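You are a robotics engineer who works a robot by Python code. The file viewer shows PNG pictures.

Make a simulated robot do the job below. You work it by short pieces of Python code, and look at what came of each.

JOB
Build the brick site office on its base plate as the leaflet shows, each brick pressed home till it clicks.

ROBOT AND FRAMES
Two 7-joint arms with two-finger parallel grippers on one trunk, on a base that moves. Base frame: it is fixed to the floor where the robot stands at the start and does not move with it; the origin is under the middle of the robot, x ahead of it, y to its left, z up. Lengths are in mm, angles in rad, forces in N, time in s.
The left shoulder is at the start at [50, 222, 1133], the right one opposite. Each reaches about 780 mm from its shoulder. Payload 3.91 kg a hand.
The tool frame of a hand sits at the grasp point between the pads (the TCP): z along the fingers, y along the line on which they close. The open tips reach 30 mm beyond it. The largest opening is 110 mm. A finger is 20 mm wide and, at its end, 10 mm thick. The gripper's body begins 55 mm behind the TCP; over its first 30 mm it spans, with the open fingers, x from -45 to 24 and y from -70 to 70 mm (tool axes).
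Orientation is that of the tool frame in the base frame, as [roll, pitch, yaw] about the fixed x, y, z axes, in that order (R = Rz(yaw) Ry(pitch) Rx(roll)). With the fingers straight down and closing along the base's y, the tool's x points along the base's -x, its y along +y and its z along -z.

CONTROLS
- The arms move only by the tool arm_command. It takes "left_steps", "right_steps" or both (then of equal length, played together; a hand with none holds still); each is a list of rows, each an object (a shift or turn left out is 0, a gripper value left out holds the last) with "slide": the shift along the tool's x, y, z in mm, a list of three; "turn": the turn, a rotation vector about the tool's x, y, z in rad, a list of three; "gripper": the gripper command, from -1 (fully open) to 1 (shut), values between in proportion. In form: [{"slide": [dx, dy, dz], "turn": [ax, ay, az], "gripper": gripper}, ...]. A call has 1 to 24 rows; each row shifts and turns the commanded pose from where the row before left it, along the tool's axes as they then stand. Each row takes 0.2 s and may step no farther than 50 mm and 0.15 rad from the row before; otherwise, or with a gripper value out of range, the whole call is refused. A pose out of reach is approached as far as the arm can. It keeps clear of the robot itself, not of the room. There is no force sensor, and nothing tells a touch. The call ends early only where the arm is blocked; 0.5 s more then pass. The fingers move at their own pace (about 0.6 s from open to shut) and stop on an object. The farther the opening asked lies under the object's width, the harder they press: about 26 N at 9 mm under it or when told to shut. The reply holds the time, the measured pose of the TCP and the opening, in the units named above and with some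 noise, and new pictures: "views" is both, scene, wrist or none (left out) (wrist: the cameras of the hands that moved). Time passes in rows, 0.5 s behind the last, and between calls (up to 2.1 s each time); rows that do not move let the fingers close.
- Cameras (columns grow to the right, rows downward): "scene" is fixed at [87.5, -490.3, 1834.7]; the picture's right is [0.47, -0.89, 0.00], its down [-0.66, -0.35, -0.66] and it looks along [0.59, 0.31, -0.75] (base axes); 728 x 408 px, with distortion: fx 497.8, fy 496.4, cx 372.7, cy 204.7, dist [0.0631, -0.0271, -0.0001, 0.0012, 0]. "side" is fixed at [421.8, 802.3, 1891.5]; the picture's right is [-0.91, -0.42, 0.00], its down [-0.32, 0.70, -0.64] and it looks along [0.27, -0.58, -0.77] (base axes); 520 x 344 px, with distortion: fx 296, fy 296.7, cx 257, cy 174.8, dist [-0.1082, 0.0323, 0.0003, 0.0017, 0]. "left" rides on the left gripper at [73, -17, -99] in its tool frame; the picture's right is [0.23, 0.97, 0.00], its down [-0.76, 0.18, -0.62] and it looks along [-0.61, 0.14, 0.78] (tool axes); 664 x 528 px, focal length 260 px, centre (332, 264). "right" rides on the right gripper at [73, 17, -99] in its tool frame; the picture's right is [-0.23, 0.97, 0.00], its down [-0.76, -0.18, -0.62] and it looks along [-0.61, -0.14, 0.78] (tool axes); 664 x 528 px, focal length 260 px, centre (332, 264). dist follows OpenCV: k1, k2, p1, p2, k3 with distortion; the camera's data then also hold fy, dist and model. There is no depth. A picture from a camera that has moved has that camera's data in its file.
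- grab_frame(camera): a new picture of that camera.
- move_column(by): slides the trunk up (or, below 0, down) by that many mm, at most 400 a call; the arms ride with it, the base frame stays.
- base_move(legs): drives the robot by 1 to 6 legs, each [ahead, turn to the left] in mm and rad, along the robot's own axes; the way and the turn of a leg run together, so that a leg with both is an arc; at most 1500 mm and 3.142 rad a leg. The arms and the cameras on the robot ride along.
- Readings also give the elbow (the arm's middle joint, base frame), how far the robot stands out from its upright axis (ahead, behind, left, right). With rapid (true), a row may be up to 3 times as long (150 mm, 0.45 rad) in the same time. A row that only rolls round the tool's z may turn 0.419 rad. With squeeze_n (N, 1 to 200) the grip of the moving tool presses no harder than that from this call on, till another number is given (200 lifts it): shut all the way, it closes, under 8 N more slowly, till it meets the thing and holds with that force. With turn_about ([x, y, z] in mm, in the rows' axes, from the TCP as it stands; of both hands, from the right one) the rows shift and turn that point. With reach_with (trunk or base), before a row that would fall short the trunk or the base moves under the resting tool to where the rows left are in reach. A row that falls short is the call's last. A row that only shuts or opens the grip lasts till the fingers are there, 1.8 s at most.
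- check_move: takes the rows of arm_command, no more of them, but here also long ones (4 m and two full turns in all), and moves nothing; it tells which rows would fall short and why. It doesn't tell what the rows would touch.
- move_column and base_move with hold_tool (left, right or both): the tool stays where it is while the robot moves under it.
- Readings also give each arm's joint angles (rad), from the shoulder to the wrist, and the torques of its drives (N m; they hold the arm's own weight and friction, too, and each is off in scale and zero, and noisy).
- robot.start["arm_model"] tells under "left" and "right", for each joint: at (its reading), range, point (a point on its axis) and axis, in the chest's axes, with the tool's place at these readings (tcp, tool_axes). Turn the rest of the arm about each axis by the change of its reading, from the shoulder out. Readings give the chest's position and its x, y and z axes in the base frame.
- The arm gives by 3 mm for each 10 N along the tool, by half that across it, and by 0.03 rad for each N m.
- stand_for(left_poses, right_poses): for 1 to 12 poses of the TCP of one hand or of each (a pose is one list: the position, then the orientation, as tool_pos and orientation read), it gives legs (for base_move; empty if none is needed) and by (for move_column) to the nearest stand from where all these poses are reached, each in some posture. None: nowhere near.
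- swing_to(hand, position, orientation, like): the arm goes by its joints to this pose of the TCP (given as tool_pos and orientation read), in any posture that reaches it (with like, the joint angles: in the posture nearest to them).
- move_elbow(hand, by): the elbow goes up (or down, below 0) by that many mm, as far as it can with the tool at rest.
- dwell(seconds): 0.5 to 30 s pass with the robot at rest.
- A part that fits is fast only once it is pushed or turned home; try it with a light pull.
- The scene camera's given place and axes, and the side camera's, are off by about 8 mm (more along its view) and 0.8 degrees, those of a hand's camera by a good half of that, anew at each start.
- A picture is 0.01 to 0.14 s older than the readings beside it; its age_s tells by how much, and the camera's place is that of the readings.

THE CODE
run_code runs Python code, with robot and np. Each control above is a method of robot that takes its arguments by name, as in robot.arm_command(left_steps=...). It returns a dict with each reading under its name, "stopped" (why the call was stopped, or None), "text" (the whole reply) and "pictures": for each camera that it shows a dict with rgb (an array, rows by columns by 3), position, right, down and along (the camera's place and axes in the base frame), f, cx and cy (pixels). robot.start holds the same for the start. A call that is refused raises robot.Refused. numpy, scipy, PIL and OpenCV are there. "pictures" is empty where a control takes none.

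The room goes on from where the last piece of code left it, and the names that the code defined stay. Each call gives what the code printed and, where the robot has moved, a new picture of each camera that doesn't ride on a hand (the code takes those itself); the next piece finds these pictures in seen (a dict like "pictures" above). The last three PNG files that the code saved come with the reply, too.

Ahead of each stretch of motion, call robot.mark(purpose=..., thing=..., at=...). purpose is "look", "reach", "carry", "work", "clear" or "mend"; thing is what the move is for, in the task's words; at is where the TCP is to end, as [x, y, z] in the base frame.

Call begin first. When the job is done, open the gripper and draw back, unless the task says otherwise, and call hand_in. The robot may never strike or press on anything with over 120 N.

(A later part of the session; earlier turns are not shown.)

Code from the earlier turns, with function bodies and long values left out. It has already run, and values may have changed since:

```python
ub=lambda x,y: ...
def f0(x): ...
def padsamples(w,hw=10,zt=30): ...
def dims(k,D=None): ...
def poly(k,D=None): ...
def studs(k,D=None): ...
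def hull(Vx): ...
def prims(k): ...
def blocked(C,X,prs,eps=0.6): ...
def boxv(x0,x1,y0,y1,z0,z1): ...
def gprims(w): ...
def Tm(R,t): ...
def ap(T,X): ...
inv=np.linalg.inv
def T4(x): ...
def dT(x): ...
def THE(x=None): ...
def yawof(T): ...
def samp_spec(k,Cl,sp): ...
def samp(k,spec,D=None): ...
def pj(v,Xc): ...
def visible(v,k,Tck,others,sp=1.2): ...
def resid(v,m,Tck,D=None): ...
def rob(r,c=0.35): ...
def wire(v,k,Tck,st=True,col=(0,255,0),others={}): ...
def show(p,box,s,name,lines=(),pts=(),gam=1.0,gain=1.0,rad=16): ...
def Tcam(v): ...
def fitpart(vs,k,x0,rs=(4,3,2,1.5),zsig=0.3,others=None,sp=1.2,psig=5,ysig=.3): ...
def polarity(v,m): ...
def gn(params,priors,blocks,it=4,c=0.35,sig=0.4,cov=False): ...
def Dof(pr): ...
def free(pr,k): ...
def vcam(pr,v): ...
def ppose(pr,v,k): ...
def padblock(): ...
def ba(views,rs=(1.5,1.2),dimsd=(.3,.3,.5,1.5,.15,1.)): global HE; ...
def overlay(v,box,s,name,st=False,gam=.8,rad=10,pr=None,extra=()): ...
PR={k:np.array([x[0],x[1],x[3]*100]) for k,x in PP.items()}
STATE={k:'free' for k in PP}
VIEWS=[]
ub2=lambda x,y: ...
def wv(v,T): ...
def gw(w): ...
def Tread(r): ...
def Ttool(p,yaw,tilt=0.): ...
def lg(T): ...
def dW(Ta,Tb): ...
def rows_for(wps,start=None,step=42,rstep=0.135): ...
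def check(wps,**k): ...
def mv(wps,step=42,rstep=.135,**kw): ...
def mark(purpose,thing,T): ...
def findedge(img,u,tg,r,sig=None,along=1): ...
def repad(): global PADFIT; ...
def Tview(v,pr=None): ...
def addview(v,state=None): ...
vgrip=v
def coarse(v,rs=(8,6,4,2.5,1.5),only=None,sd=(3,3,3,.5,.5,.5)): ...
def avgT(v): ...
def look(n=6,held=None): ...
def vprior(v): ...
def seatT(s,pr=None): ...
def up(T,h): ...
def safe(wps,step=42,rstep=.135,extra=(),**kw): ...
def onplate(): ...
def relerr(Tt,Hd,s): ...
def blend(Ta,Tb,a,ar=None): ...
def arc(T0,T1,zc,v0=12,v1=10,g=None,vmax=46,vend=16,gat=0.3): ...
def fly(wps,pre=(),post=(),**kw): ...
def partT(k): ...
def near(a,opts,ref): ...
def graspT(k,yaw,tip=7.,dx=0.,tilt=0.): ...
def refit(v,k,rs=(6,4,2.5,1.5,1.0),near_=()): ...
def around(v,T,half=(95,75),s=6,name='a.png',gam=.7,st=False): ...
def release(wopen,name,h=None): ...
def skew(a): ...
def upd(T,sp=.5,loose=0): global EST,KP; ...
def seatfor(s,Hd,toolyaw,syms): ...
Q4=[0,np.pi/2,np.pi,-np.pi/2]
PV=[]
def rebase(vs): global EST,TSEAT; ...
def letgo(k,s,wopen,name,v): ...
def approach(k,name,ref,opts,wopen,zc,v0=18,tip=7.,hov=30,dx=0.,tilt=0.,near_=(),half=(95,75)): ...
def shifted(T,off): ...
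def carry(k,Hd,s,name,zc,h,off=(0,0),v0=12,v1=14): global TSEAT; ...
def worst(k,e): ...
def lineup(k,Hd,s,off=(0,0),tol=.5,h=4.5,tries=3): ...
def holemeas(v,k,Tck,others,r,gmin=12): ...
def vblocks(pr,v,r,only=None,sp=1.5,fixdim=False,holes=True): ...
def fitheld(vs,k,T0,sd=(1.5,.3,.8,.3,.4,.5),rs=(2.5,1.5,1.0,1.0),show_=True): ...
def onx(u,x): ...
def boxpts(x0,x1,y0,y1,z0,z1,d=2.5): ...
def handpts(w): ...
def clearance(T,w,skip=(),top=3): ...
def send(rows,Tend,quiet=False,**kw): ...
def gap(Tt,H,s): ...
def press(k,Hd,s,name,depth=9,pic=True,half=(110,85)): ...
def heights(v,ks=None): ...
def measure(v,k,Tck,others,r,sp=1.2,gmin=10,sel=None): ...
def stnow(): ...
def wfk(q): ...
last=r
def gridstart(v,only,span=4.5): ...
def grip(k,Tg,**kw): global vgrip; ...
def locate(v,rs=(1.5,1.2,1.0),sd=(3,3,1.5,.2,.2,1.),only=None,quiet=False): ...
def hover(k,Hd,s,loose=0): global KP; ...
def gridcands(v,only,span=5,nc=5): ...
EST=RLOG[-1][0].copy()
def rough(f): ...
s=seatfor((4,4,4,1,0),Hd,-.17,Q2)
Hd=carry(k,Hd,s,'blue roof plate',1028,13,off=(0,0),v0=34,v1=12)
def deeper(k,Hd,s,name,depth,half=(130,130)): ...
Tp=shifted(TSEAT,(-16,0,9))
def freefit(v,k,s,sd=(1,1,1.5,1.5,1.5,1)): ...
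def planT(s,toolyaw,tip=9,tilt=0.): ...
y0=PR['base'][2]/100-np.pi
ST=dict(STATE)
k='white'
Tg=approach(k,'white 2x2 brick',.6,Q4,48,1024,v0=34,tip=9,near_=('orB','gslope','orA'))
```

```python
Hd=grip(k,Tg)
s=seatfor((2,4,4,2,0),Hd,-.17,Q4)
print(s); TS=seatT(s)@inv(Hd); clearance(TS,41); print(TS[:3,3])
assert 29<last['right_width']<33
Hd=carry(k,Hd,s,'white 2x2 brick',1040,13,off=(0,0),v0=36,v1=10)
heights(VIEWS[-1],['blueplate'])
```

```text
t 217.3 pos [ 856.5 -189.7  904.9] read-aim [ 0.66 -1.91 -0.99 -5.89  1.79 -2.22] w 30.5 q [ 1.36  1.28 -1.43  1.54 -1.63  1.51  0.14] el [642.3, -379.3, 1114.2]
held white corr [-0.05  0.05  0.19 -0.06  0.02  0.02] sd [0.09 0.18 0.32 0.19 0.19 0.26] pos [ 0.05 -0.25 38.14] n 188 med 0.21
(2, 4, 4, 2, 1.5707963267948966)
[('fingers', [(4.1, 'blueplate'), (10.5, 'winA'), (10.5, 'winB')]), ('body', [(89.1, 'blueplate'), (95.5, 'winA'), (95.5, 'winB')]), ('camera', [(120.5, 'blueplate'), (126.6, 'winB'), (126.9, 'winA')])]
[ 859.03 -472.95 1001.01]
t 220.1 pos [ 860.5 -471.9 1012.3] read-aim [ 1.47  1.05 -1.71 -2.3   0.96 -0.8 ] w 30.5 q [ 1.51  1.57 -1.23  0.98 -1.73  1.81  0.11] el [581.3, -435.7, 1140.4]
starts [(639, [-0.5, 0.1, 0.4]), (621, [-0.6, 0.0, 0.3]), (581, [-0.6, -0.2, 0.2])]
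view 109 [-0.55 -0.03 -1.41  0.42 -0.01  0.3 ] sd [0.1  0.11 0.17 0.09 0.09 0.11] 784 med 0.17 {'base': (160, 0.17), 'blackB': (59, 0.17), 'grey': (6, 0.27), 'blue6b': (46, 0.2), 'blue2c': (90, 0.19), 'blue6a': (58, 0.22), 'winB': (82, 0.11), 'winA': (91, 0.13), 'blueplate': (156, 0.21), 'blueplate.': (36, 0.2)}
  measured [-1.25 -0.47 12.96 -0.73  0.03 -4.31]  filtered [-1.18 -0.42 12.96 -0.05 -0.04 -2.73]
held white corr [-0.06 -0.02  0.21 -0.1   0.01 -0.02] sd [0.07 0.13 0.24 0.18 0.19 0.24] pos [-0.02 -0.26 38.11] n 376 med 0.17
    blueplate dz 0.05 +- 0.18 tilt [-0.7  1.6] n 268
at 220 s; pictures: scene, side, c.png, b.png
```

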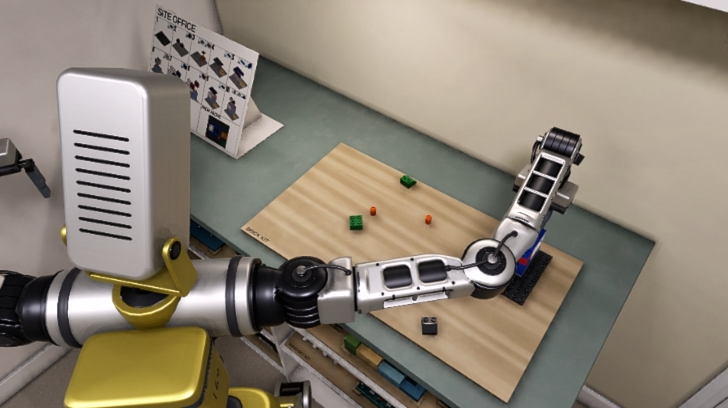

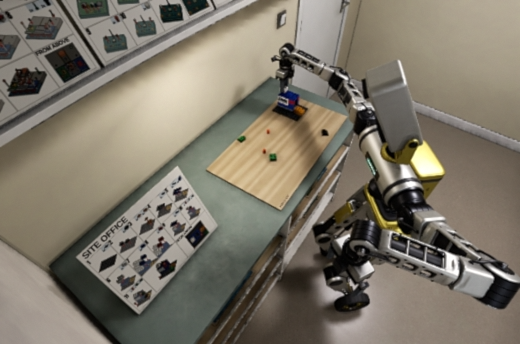

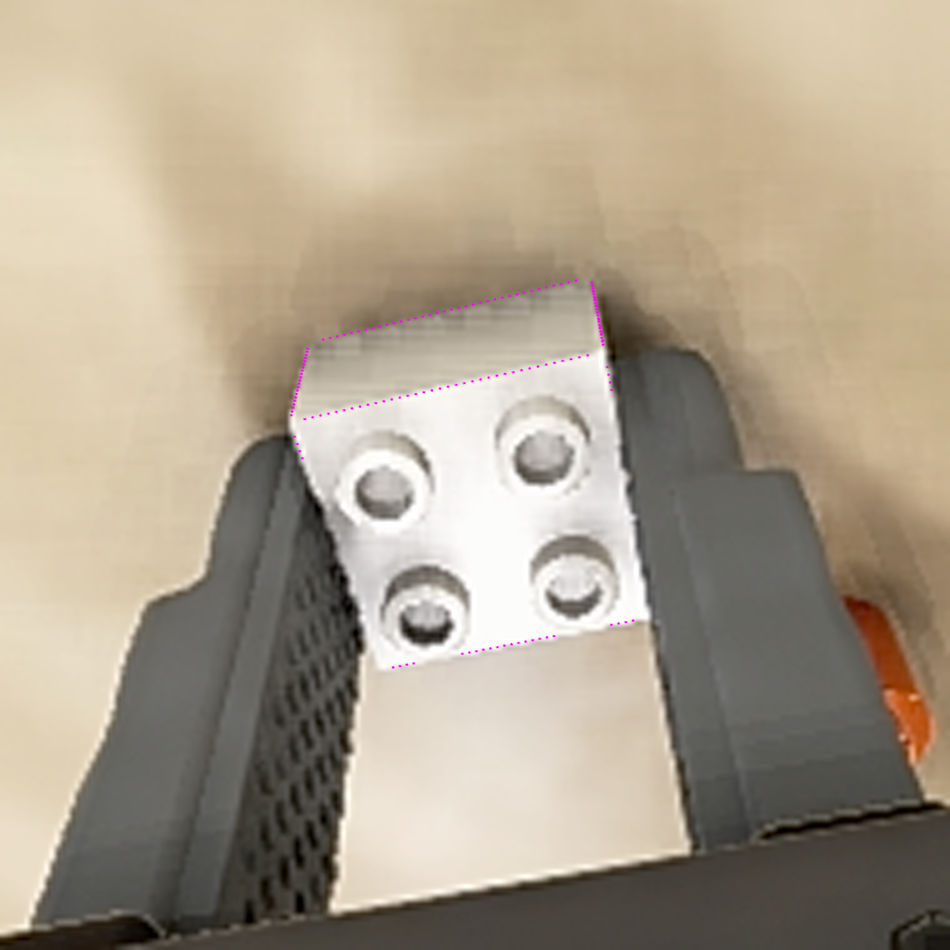

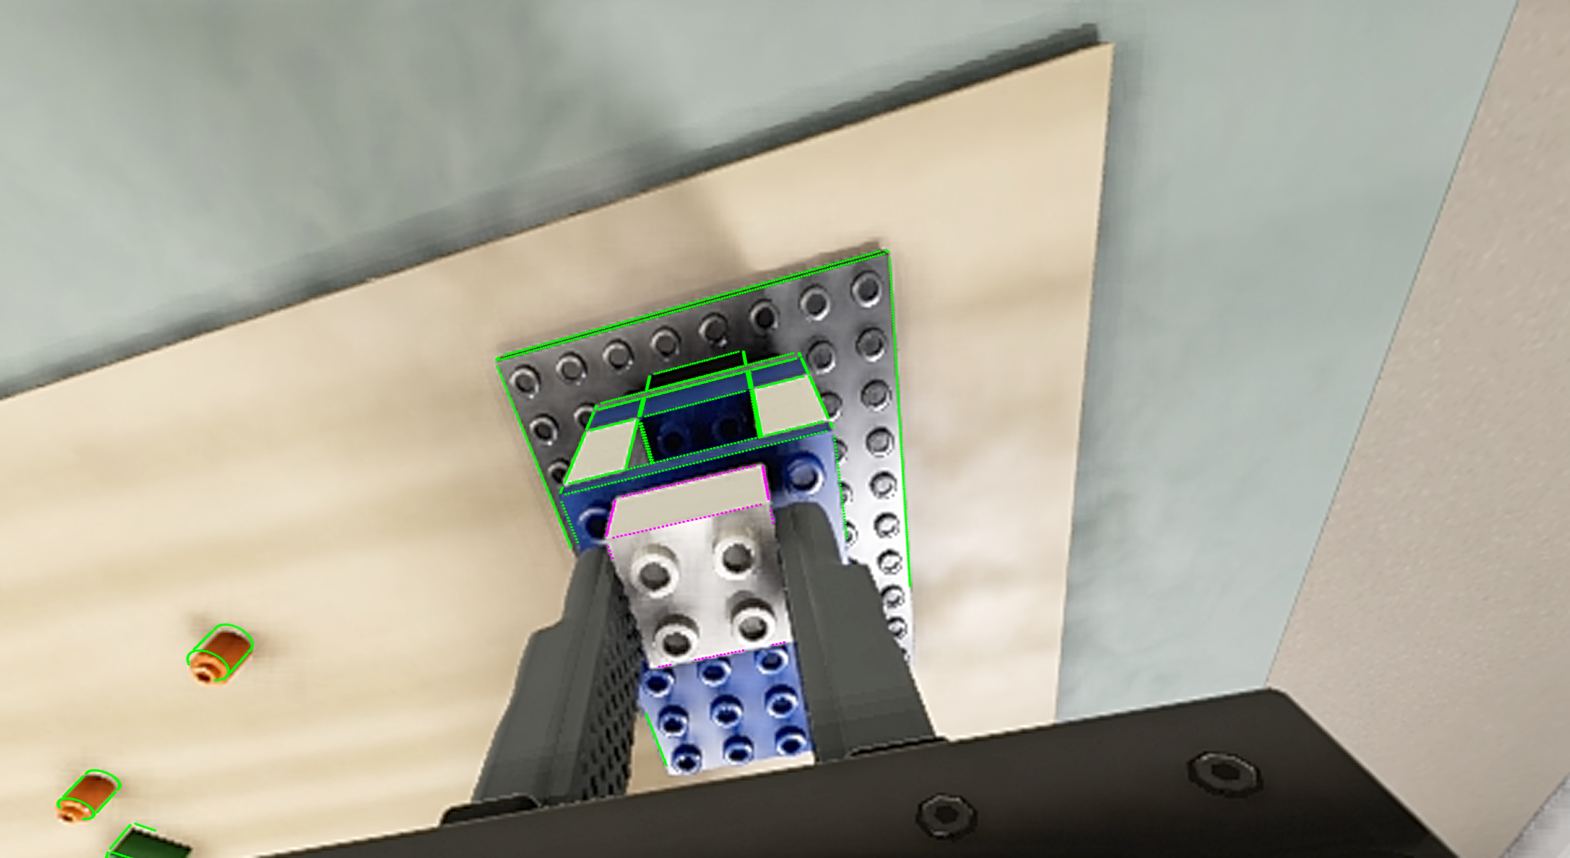

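```python
ok=lineup(k,Hd,s,off=(0,0),tol=.9,h=4.6,tries=1)
print(ok)
if ok:
    v,Tt=press(k,Hd,s,'white 2x2 brick',depth=10)
```

```text
t 220.7 pos [ 859.1 -472.  1004.9] read-aim [ 0.02  0.97 -0.69 -2.27  1.37  0.76] w 30.5 q [ 1.49  1.58 -1.25  1.   -1.7   1.78  0.12] el [578.0, -439.0, 1139.8]
starts [(633, [-1.4, -0.0, 0.2]), (630, [-1.4, -0.2, 0.2]), (541, [-1.5, -0.6, 0.1])]
view 110 [-1.44 -0.16 -0.35  0.28 -0.05  0.21] sd [0.09 0.1  0.15 0.08 0.09 0.11] 834 med 0.19 {'base': (162, 0.12), 'blackB': (60, 0.18), 'grey': (6, 0.43), 'blue6b': (48, 0.24), 'blue2c': (117, 0.31), 'blue2c.': (12, 0.25), 'blue6a': (59, 0.17), 'winB': (82, 0.16), 'winA': (92, 0.15), 'blueplate': (136, 0.2), 'blueplate.': (60, 0.2)}
  measured [ 1.03 -0.83  4.02 -0.45 -0.47 -2.69]  filtered [ 0.79 -0.63  4.15 -0.05 -0.06 -1.06]
t 221.4 pos [ 858.7 -473.5 1005.3] read-aim [-0.38 -0.53  0.11 -1.44  0.21  6.75] w 30.5 q [ 1.49  1.58 -1.24  0.99 -1.71  1.78  0.1 ] el [578.1, -439.6, 1139.9]
starts [(656, [-1.3, -0.1, 0.9]), (649, [-1.2, -0.2, 1.0]), (559, [-1.3, -0.7, 0.8])]
view 111 [-1.23 -0.26  0.15  0.37 -0.09  0.96] sd [0.09 0.1  0.15 0.08 0.09 0.11] 821 med 0.16 {'base': (160, 0.15), 'blackB': (66, 0.16), 'grey': (6, 0.98), 'blue6b': (54, 0.14), 'blue2c': (89, 0.15), 'blue2c.': (9, 0.32), 'blue6a': (56, 0.21), 'winB': (86, 0.13), 'winA': (88, 0.11), 'blueplate': (147, 0.21), 'blueplate.': (60, 0.14)}
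  measured [ 0.47  0.22  4.05 -1.68 -1.53 -2.3 ]  filtered [ 0.32  0.21  4.08 -0.11 -0.12 -0.66]
True
t 222.8 pos [ 858.3 -473.2 1001.5] read-aim [-0.78 -0.23 10.51 -2.88 -8.67  2.74] w 30.5 q [ 1.47  1.58 -1.25  1.   -1.69  1.75  0.11] el [577.7, -438.1, 1138.2]
starts [(665, [-1.0, -0.5, 0.1]), (635, [-1.1, -0.6, 0.0]), (570, [-1.1, -1.1, -0.1])]
view 112 [-1.04 -0.57  0.09  0.48 -0.27  0.07] sd [0.09 0.09 0.16 0.09 0.09 0.11] 829 med 0.15 {'base': (157, 0.13), 'blackB': (63, 0.17), 'grey': (6, 0.46), 'blue6b': (76, 0.16), 'blue2c': (93, 0.23), 'blue2c.': (8, 0.36), 'blue6a': (58, 0.14), 'winB': (92, 0.13), 'winA': (91, 0.09), 'blueplate': (137, 0.15), 'blueplate.': (48, 0.16)}
  by the old grip [-0.01 -0.13 -0.25 -3.68  6.79  2.84] gap -0.2
held white corr [-0.   -0.02  0.09 -0.21  0.02 -0.02] sd [0.1  0.15 0.3  0.38 0.41 0.26] pos [-0.04 -0.26 38.02] n 187 med 0.12
  refitted [ 0.01 -0.14 -0.15 -3.89  4.65  2.66] gap -0.08
at 223 s; pictures: scene, side, a.png
```

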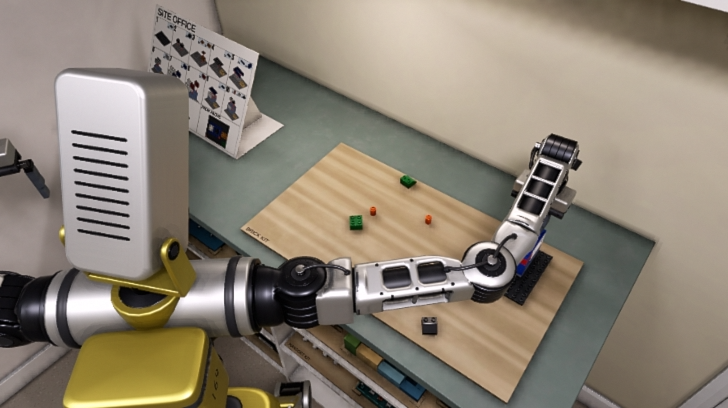

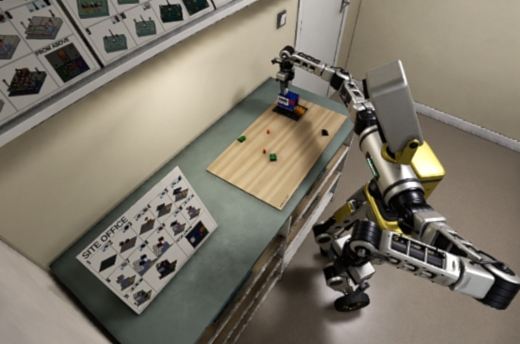

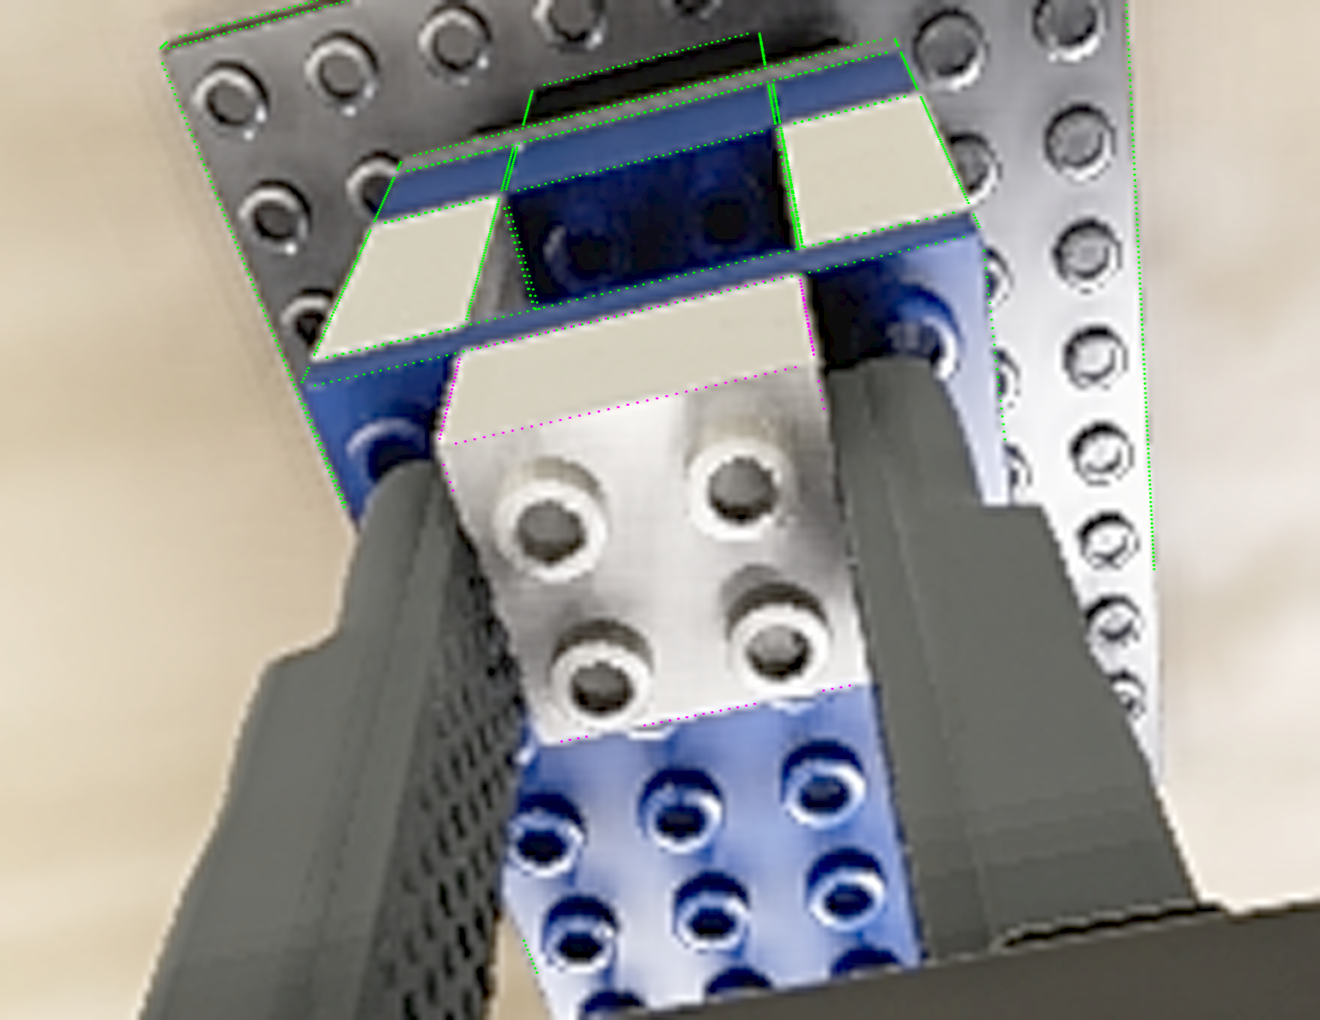

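```python
letgo(k,s,41,'white 2x2 brick',v)
k='orB'; PR[k][2]=15.
Tg=approach(k,'orange round brick',.15,[0],32,1040,v0=31,tip=8.5,near_=('gslope','orA'))
print(np.round(dW(EST,Tg),1)); clearance(Tg,32,skip=(k,))
```

```text
plate [ 812.65 -465.72  298.32] shift [ 1.05 -0.59  0.13  5.15]
yaw 0.15
t 226.4 pos [ 846.7 -243.8  936. ] read-aim [-2.74 -1.65  0.61 -0.13 -3.06  4.  ] w 31.3 q [ 1.25  1.43 -1.24  1.58 -1.62  1.59  0.55] el [615.2, -411.3, 1122.4]
refit orB [ 848.25 -242.64   15.  ] moved [-1.19 -0.49  0.  ] view [ 0.56  0.13 -0.25  0.03  0.03  0.01] {'gslope': (74, 0.1), 'orA': (102, 0.29), 'orA.': (12, 0.12), 'orB': (112, 0.17), 'orB.': (12, 0.24)}
[ 0.1  0.1 30.8  0.2 -0.2  1.1]
[('fingers', [(96.2, 'gslope'), (98.2, 'orA'), (129.9, 'base')]), ('body', [(92.4, 'orA'), (99.5, 'gslope'), (108.0, 'green')]), ('camera', [(115.4, 'gslope'), (167.5, 'orA'), (170.0, 'blueplate')])]
at 226 s; pictures: scene, side, c.png
```

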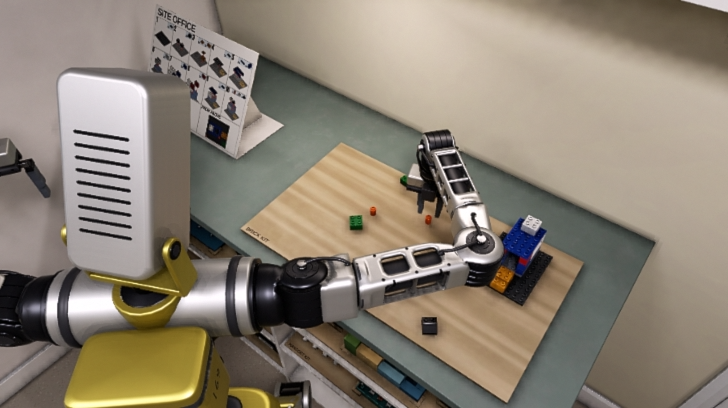

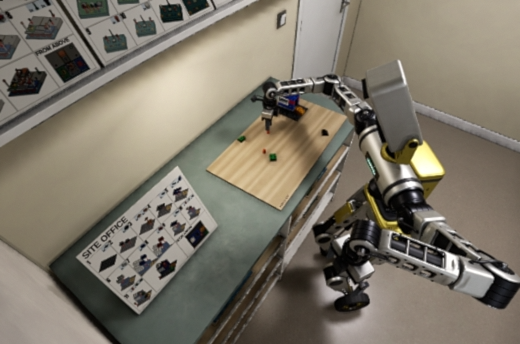

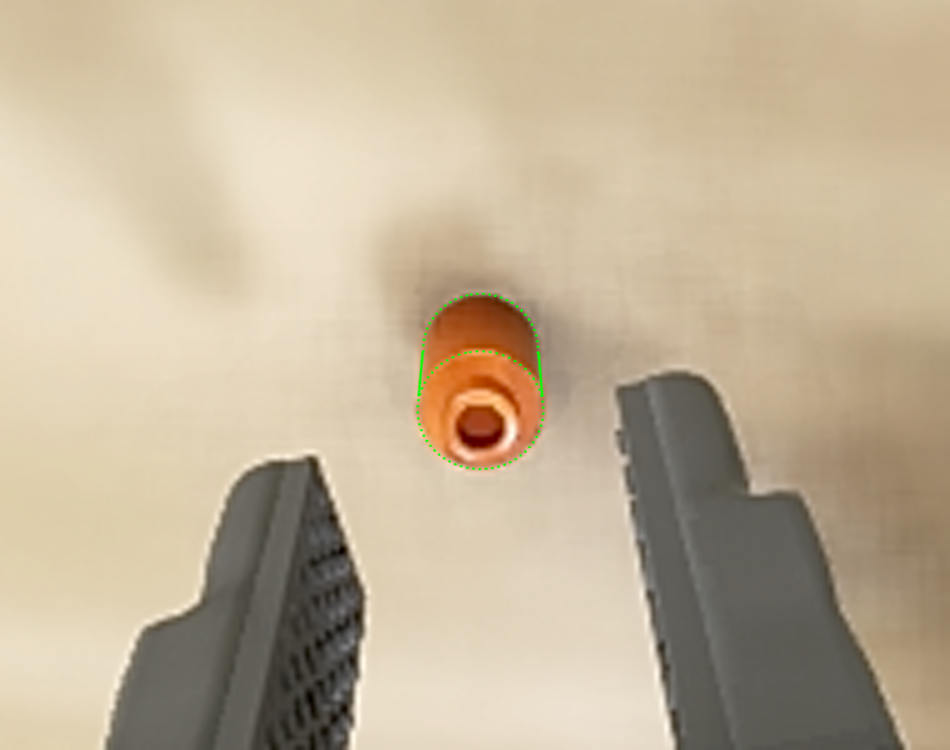

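```python
Hd=grip(k,Tg)
s=seatfor((6.5,2.5,4,2,0),Hd,-.17,Q4)
print(s); TS=seatT(s)@inv(Hd); clearance(TS,25); print(TS[:3,3],yawof(TS))
assert 12<last['right_width']<17
Hd=carry(k,Hd,s,'orange round brick',1040,13,off=(0,0),v0=25,v1=10)
heights(VIEWS[-1],['blueplate','white'])
```

```text
t 227.8 pos [ 847.9 -241.4  905.3] read-aim [-0.35  1.24 -0.09 -0.13 -3.06  2.  ] w 14.6 q [ 1.19  1.42 -1.27  1.57 -1.63  1.5   0.54] el [613.7, -410.9, 1116.2]
held orB corr [-0.24 -0.01 -0.02  0.01 -0.01  0.  ] sd [0.29 0.16 0.53 0.2  0.2  0.  ] pos [-0.24 -0.19 38.03] n 59 med 0.25
(6.5, 2.5, 4, 2, 3.141592653589793)
[('fingers', [(4.0, 'blueplate'), (11.4, 'redB'), (18.1, 'winA')]), ('body', [(77.1, 'white'), (89.0, 'blueplate'), (95.4, 'redA')]), ('camera', [(97.1, 'white'), (116.2, 'blueplate'), (122.6, 'winA')])]
[ 792.79 -438.43 1000.9 ] -0.15834300935776738
t 230.2 pos [ 791.3 -440.3 1014.3] read-aim [-1.49 -1.87  0.4  -1.08 -3.85  1.34] w 14.6 q [ 1.41  1.85 -1.22  1.49 -1.54  1.76  0.35] el [508.1, -474.9, 1147.5]
starts [(583, [-0.8, -0.3, -0.6]), (570, [-0.8, -0.4, -0.5]), (544, [-0.6, -0.4, -0.5])]
view 115 [-0.86 -0.33 -0.17  0.54 -0.08 -0.62] sd [0.07 0.07 0.1  0.05 0.07 0.07] 874 med 0.26 {'base': (280, 0.23), 'base.': (108, 0.29), 'yellow': (13, 0.15), 'yplate': (14, 0.42), 'blueplate': (175, 0.25), 'blueplate.': (198, 0.36), 'white': (62, 0.25), 'white.': (24, 0.28)}
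  measured [ 1.3   1.13 13.83 -5.41  3.15  7.04]  filtered [ 1.31  1.24 13.75 -0.36  0.27  4.45]
held orB corr [-0.31  0.02 -0.01  0.02 -0.01  0.  ] sd [0.27 0.13 0.51 0.2  0.2  0.  ] pos [-0.31 -0.22 38.02] n 117 med 0.3
    blueplate dz -0.04 +- 0.14 tilt [1.9 1. ] n 463
    white dz 0.48 +- 0.41 tilt [-0.3 -3.9] n 116
at 230 s; pictures: scene, side, c.png, b.png
```

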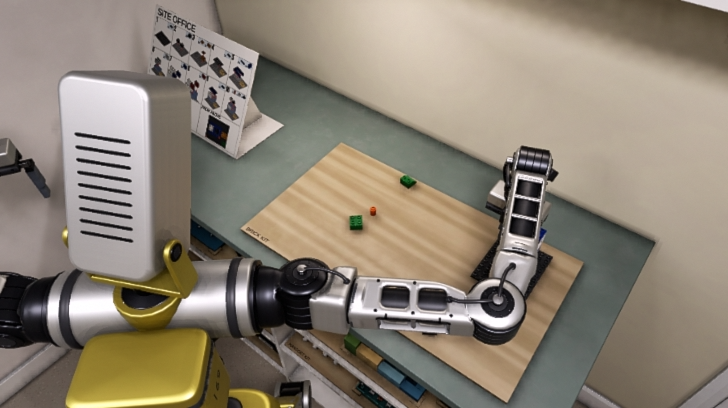

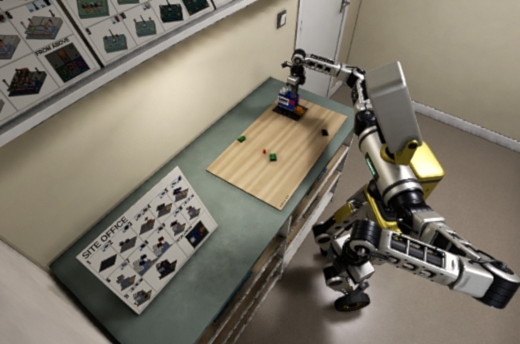

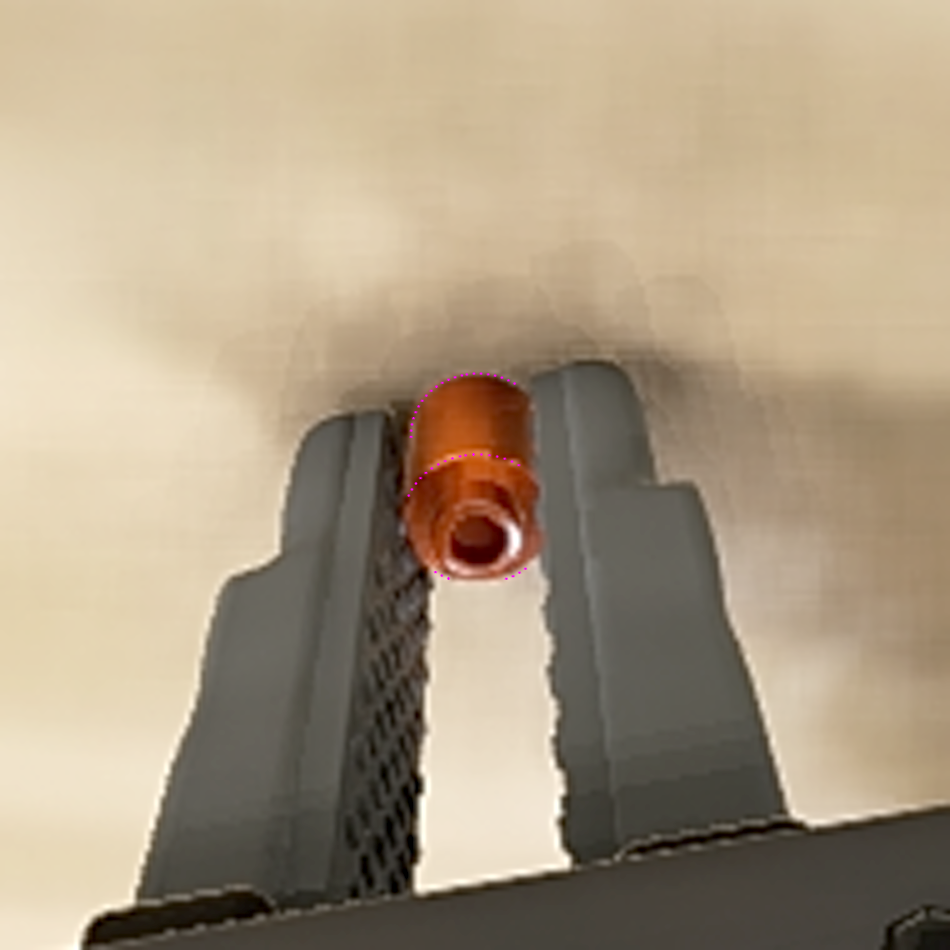

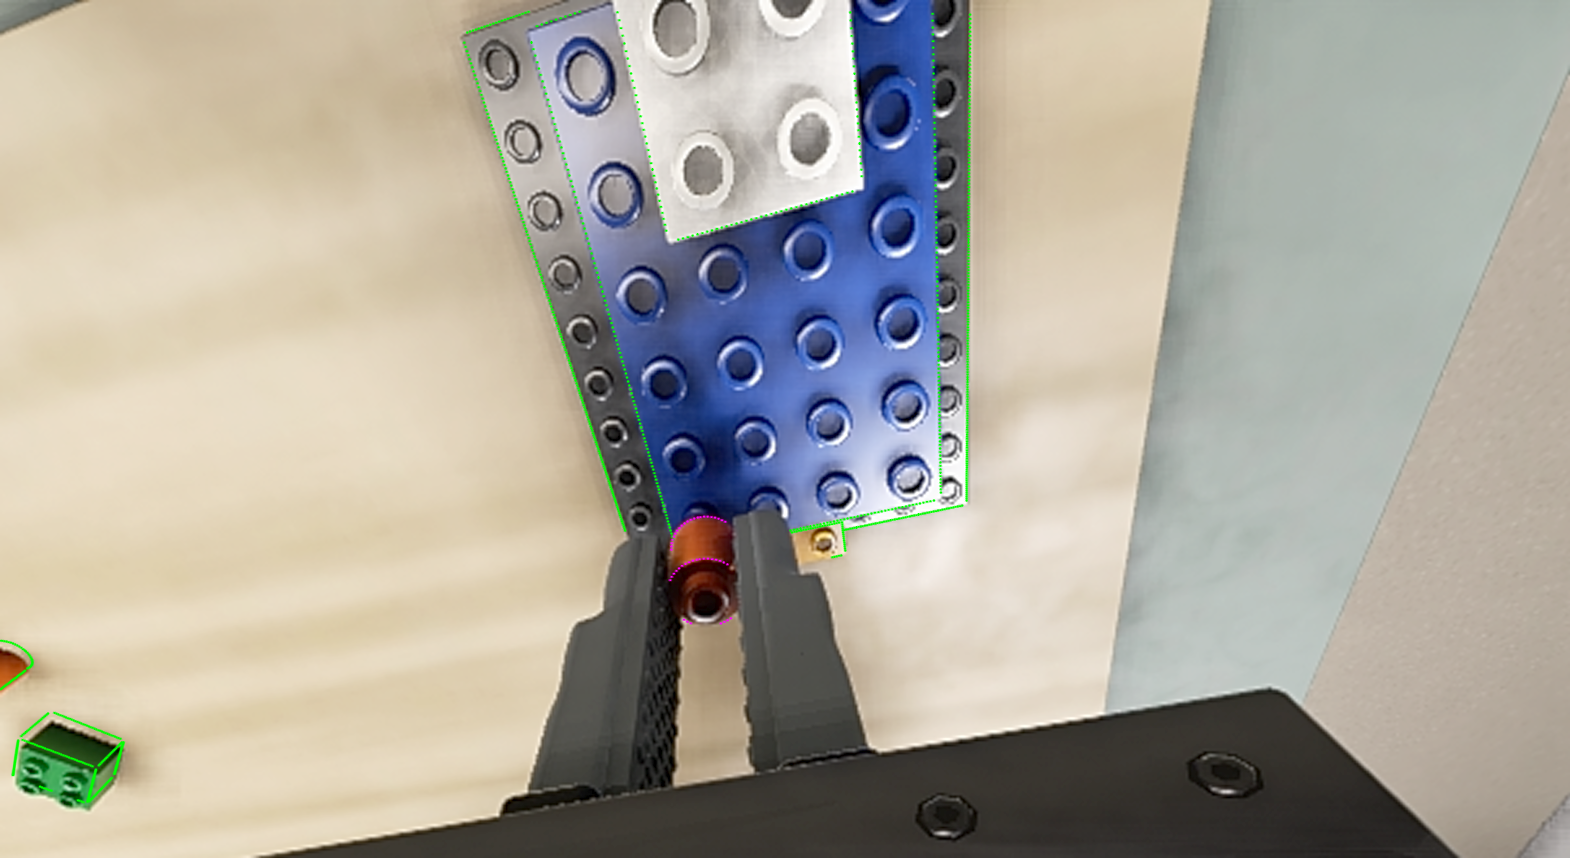

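```python
ok=lineup(k,Hd,s,off=(0,0),tol=.8,h=4.8,tries=1)
print(ok)
if ok:
    v,Tt=press(k,Hd,s,'orange round brick',depth=5.5,half=(70,60))
```

```text
t 230.8 pos [ 793.2 -437.2 1005.8] read-aim [ 0.34  1.27  0.11 -0.7  -1.96 -6.66] w 14.6 q [ 1.4   1.85 -1.24  1.49 -1.54  1.73  0.36] el [510.7, -476.6, 1146.7]
starts [(559, [0.1, -0.2, -0.8]), (500, [0.3, -0.4, -0.5]), (499, [-0.3, -0.1, -0.8])]
view 116 [ 0.12 -0.19 -1.19  0.45 -0.17 -0.79] sd [0.07 0.06 0.09 0.05 0.06 0.07] 839 med 0.27 {'base': (279, 0.24), 'base.': (96, 0.34), 'yellow': (12, 0.18), 'blueplate': (170, 0.19), 'blueplate.': (197, 0.4), 'white': (62, 0.21), 'white.': (23, 0.3)}
  measured [-1.12 -0.91  5.65 -4.9   1.75  1.4 ]  filtered [-0.83 -0.58  5.46 -0.33  0.14  0.55]
t 231.5 pos [ 792.5 -438.5 1004.7] read-aim [-0.36 -0.03 -0.39 -1.32 -6.93 -5.66] w 14.6 q [ 1.4   1.85 -1.24  1.49 -1.54  1.72  0.37] el [509.2, -477.3, 1147.7]
starts [(540, [1.0, -1.0, -0.1]), (482, [1.1, -1.2, 0.1]), (441, [-0.7, -0.9, -0.3])]
view 117 [ 0.93 -0.95 -0.79  0.55 -0.25 -0.2 ] sd [0.06 0.06 0.1  0.05 0.07 0.07] 837 med 0.28 {'base': (279, 0.28), 'base.': (94, 0.29), 'yellow': (12, 0.08), 'blueplate': (171, 0.28), 'blueplate.': (195, 0.38), 'white': (62, 0.22), 'white.': (24, 0.2)}
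  measured [-0.9  -0.92  4.89 -5.04  4.09 -2.93]  filtered [-0.58 -0.57  4.73 -0.33  0.29 -0.83]
False
at 231 s; pictures: scene, side
```

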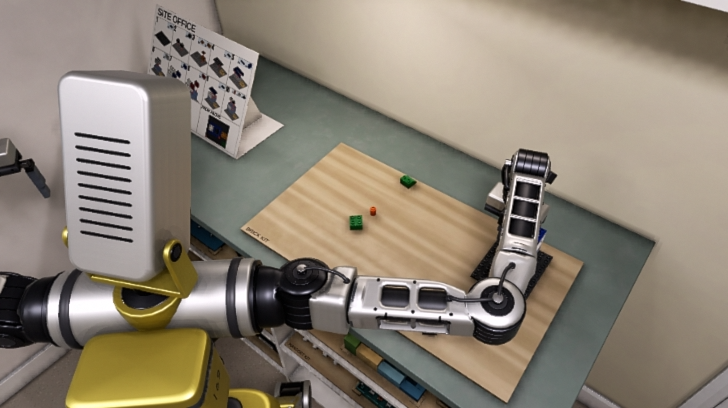

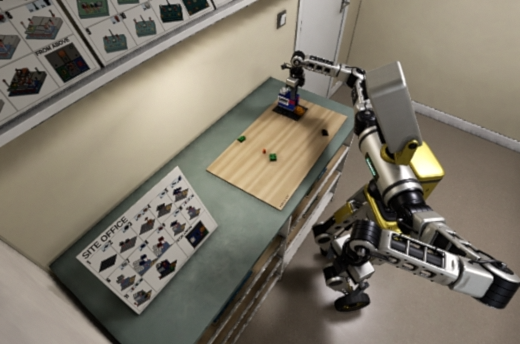

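```python
v,Tt=press(k,Hd,s,'orange round brick',depth=5.5,half=(70,60))
```

```text
t 232.9 pos [ 791.7 -437.6 1004.1] read-aim [ -1.16   0.87   8.71  -1.47 -14.    -7.65] w 14.7 q [ 1.39  1.85 -1.25  1.49 -1.54  1.71  0.36] el [509.2, -477.3, 1147.7]
starts [(591, [-0.3, -0.4, -0.5]), (481, [-1.1, -0.3, -0.6]), (476, [-0.2, -0.7, -0.1])]
view 118 [-0.41 -0.35 -1.84  0.82 -0.3  -0.55] sd [0.06 0.06 0.09 0.05 0.06 0.07] 832 med 0.25 {'base': (277, 0.2), 'base.': (93, 0.3), 'yellow': (13, 0.14), 'blueplate': (168, 0.3), 'blueplate.': (197, 0.3), 'white': (60, 0.21), 'white.': (24, 0.2)}
  by the old grip [ 0.25 -1.13  4.73 -8.14 10.61 -1.72] gap 5.66
held orB corr [-0.01  0.02  0.1   0.03 -0.01 -0.  ] sd [0.26 0.17 0.56 0.47 0.47 0.3 ] pos [-0.32 -0.24 37.92] n 59 med 0.17
  refitted [ 0.26 -1.15  4.83 -8.45 10.72 -1.72] gap 5.78
at 233 s; pictures: scene, side, a.png
```

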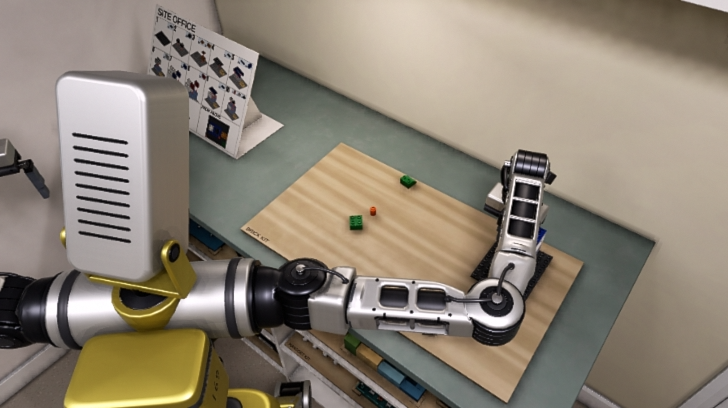

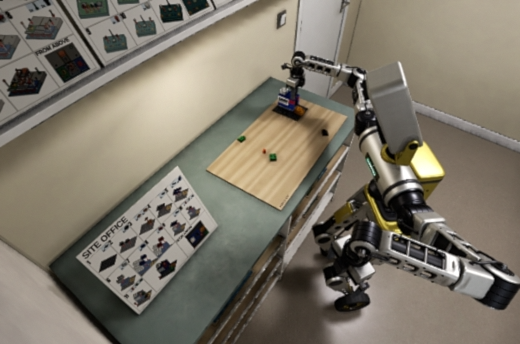

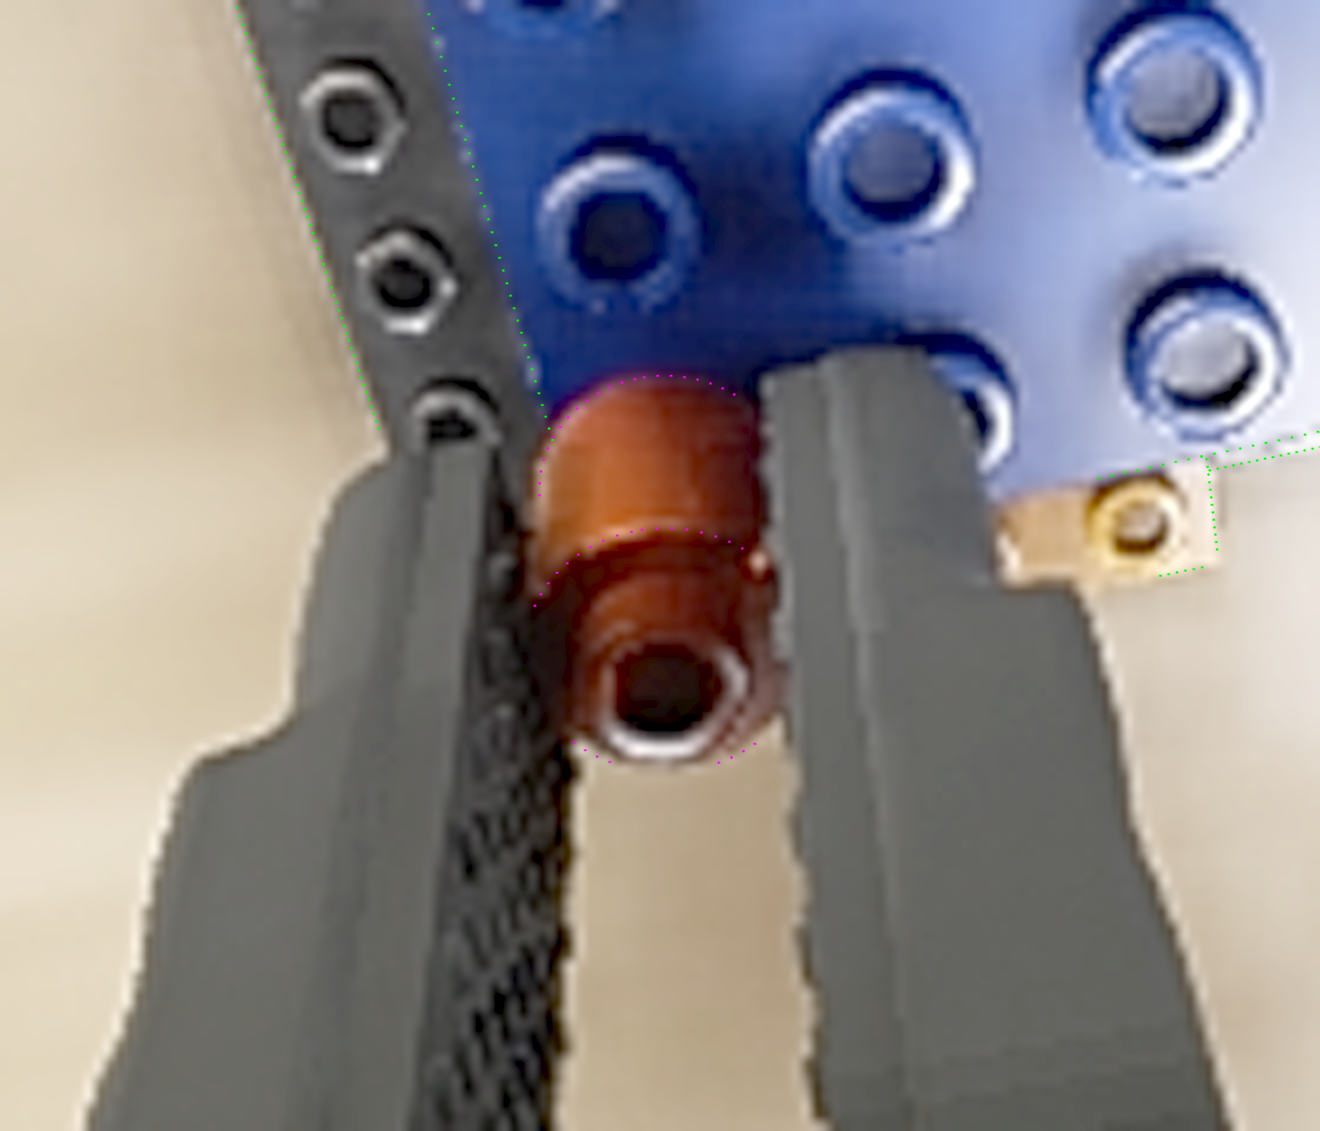

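```python
Hd=Hd.copy(); Hd[:3,3]+=[-.3,-.07,.55]; TSEAT=seatT(s)@inv(Hd)
mark('mend','orange round brick',TSEAT)
safe([(up(EST,11),None,6),(shifted(TSEAT,(0,.4,6.3)),None,3)])
v,Tt=hover(k,Hd,s,loose=.3)
around(v,Tt@Hd,half=(70,60),s=9,gam=.6)
```

```text
t 234.0 pos [ 793.8 -440.2 1006.5] read-aim [ 0.72 -1.22 -1.24 -3.66 -1.48 -5.67] w 14.6 q [ 1.47  1.84 -1.29  1.48 -1.56  1.75  0.36] el [511.9, -475.7, 1142.8]
starts [(516, [-0.6, -0.9, -0.6]), (503, [-0.7, -1.0, -0.4]), (489, [-0.5, -1.1, -0.3])]
view 119 [-0.67 -0.96  0.26  0.67 -0.2  -0.41] sd [0.07 0.06 0.1  0.05 0.07 0.07] 840 med 0.29 {'base': (279, 0.23), 'base.': (94, 0.32), 'yellow': (11, 0.11), 'blueplate': (173, 0.27), 'blueplate.': (197, 0.4), 'white': (62, 0.28), 'white.': (24, 0.25)}
  measured [-0.39  0.07  5.53 -4.67 -0.86 -1.58]  filtered [-0.34  0.27  5.71 -0.29 -0.06 -0.56]
at 234 s; pictures: scene, side, a.png
```

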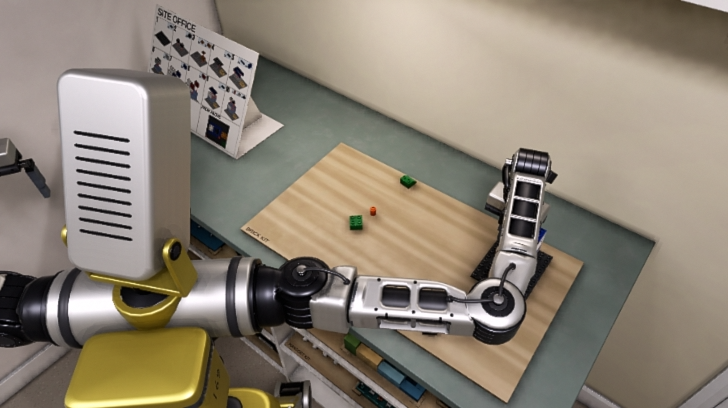

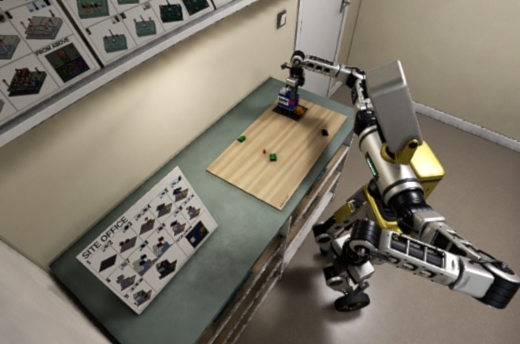

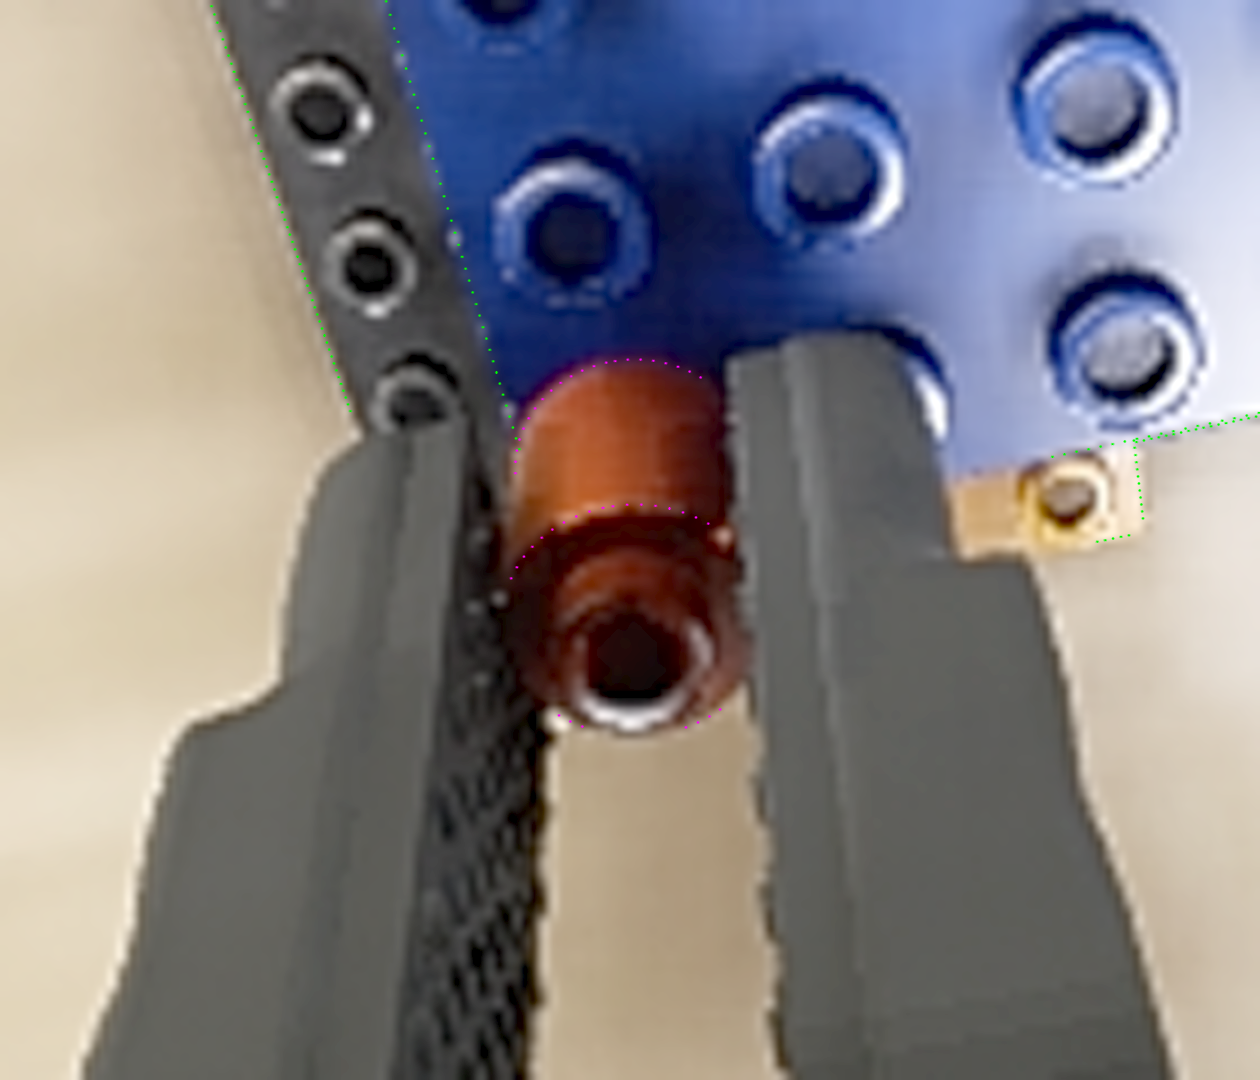

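```python
Tr=locate(v,only=['blueplate','white']); print('roof only',relerr(Tr,Hd,s))
mark('work','orange round brick',TSEAT)
safe([(shifted(TSEAT,(-.1,.2,2.4)),None,1.5)])
v=look(held=(k,Hd)); Tr=locate(v,only=['blueplate','white']); e=relerr(Tr,Hd,s); print('roof only',e)
```

```text
starts [(273, [-0.5, -1.3, -0.3]), (269, [-0.5, -1.3, -0.3]), (262, [-0.7, -1.1, -0.6])]
view 119 [-0.52 -1.31  0.04  0.07  0.02 -0.33] sd [0.09 0.1  0.14 0.17 0.16 0.11] 456 med 0.29 {'blueplate': (173, 0.18), 'blueplate.': (196, 0.42), 'white': (63, 0.21), 'white.': (24, 0.46)}
roof only [-0.63 -0.04  5.75  1.32  1.38 -2.45]
t 234.6 pos [ 794.1 -439.4 1004. ] read-aim [ 0.89 -0.6   0.16 -1.85 -2.79 -7.66] w 14.6 q [ 1.47  1.84 -1.3   1.48 -1.56  1.74  0.36] el [509.3, -475.5, 1143.9]
starts [(287, [0.1, -0.3, -0.4]), (260, [-0.1, -0.2, -0.6]), (175, [-1.3, -0.1, -0.8])]
view 120 [ 0.08 -0.33 -1.32  0.04  0.03 -0.44] sd [0.08 0.1  0.14 0.18 0.16 0.1 ] 454 med 0.27 {'blueplate': (172, 0.2), 'blueplate.': (195, 0.37), 'white': (63, 0.22), 'white.': (24, 0.59)}
roof only [-0.91  0.44  4.    1.07  2.81 -2.23]
at 235 s; pictures: scene, side
```

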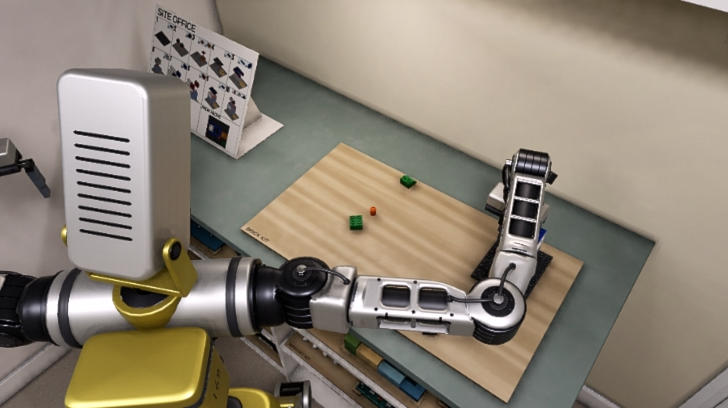

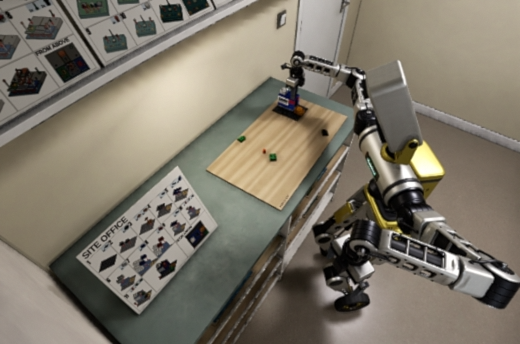

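```python
safe([(shifted(EST,(.9,-.2,0)),None,1.5)])
v=look(held=(k,Hd)); Tr=locate(v,only=['blueplate','white']); e=relerr(Tr,Hd,s); print('roof only',e)
```

```text
t 235.3 pos [ 791.9 -438.9 1001.9] read-aim [-0.45 -0.44 -1.94 -2.84 -2.63 -7.67] w 14.6 q [ 1.47  1.85 -1.3   1.5  -1.56  1.73  0.36] el [509.9, -474.6, 1145.5]
starts [(264, [0.0, -0.6, -0.6]), (262, [0.1, -0.7, -0.5]), (203, [0.2, -1.3, 0.5])]
view 121 [ 0.06 -0.7  -1.7   0.09  0.04 -0.54] sd [0.08 0.1  0.14 0.17 0.16 0.11] 448 med 0.3 {'blueplate': (167, 0.22), 'blueplate.': (197, 0.37), 'white': (60, 0.2), 'white.': (24, 0.41)}
roof only [ 0.25 -0.18  2.66  1.33  3.11 -0.58]
at 235 s; pictures: scene, side
```

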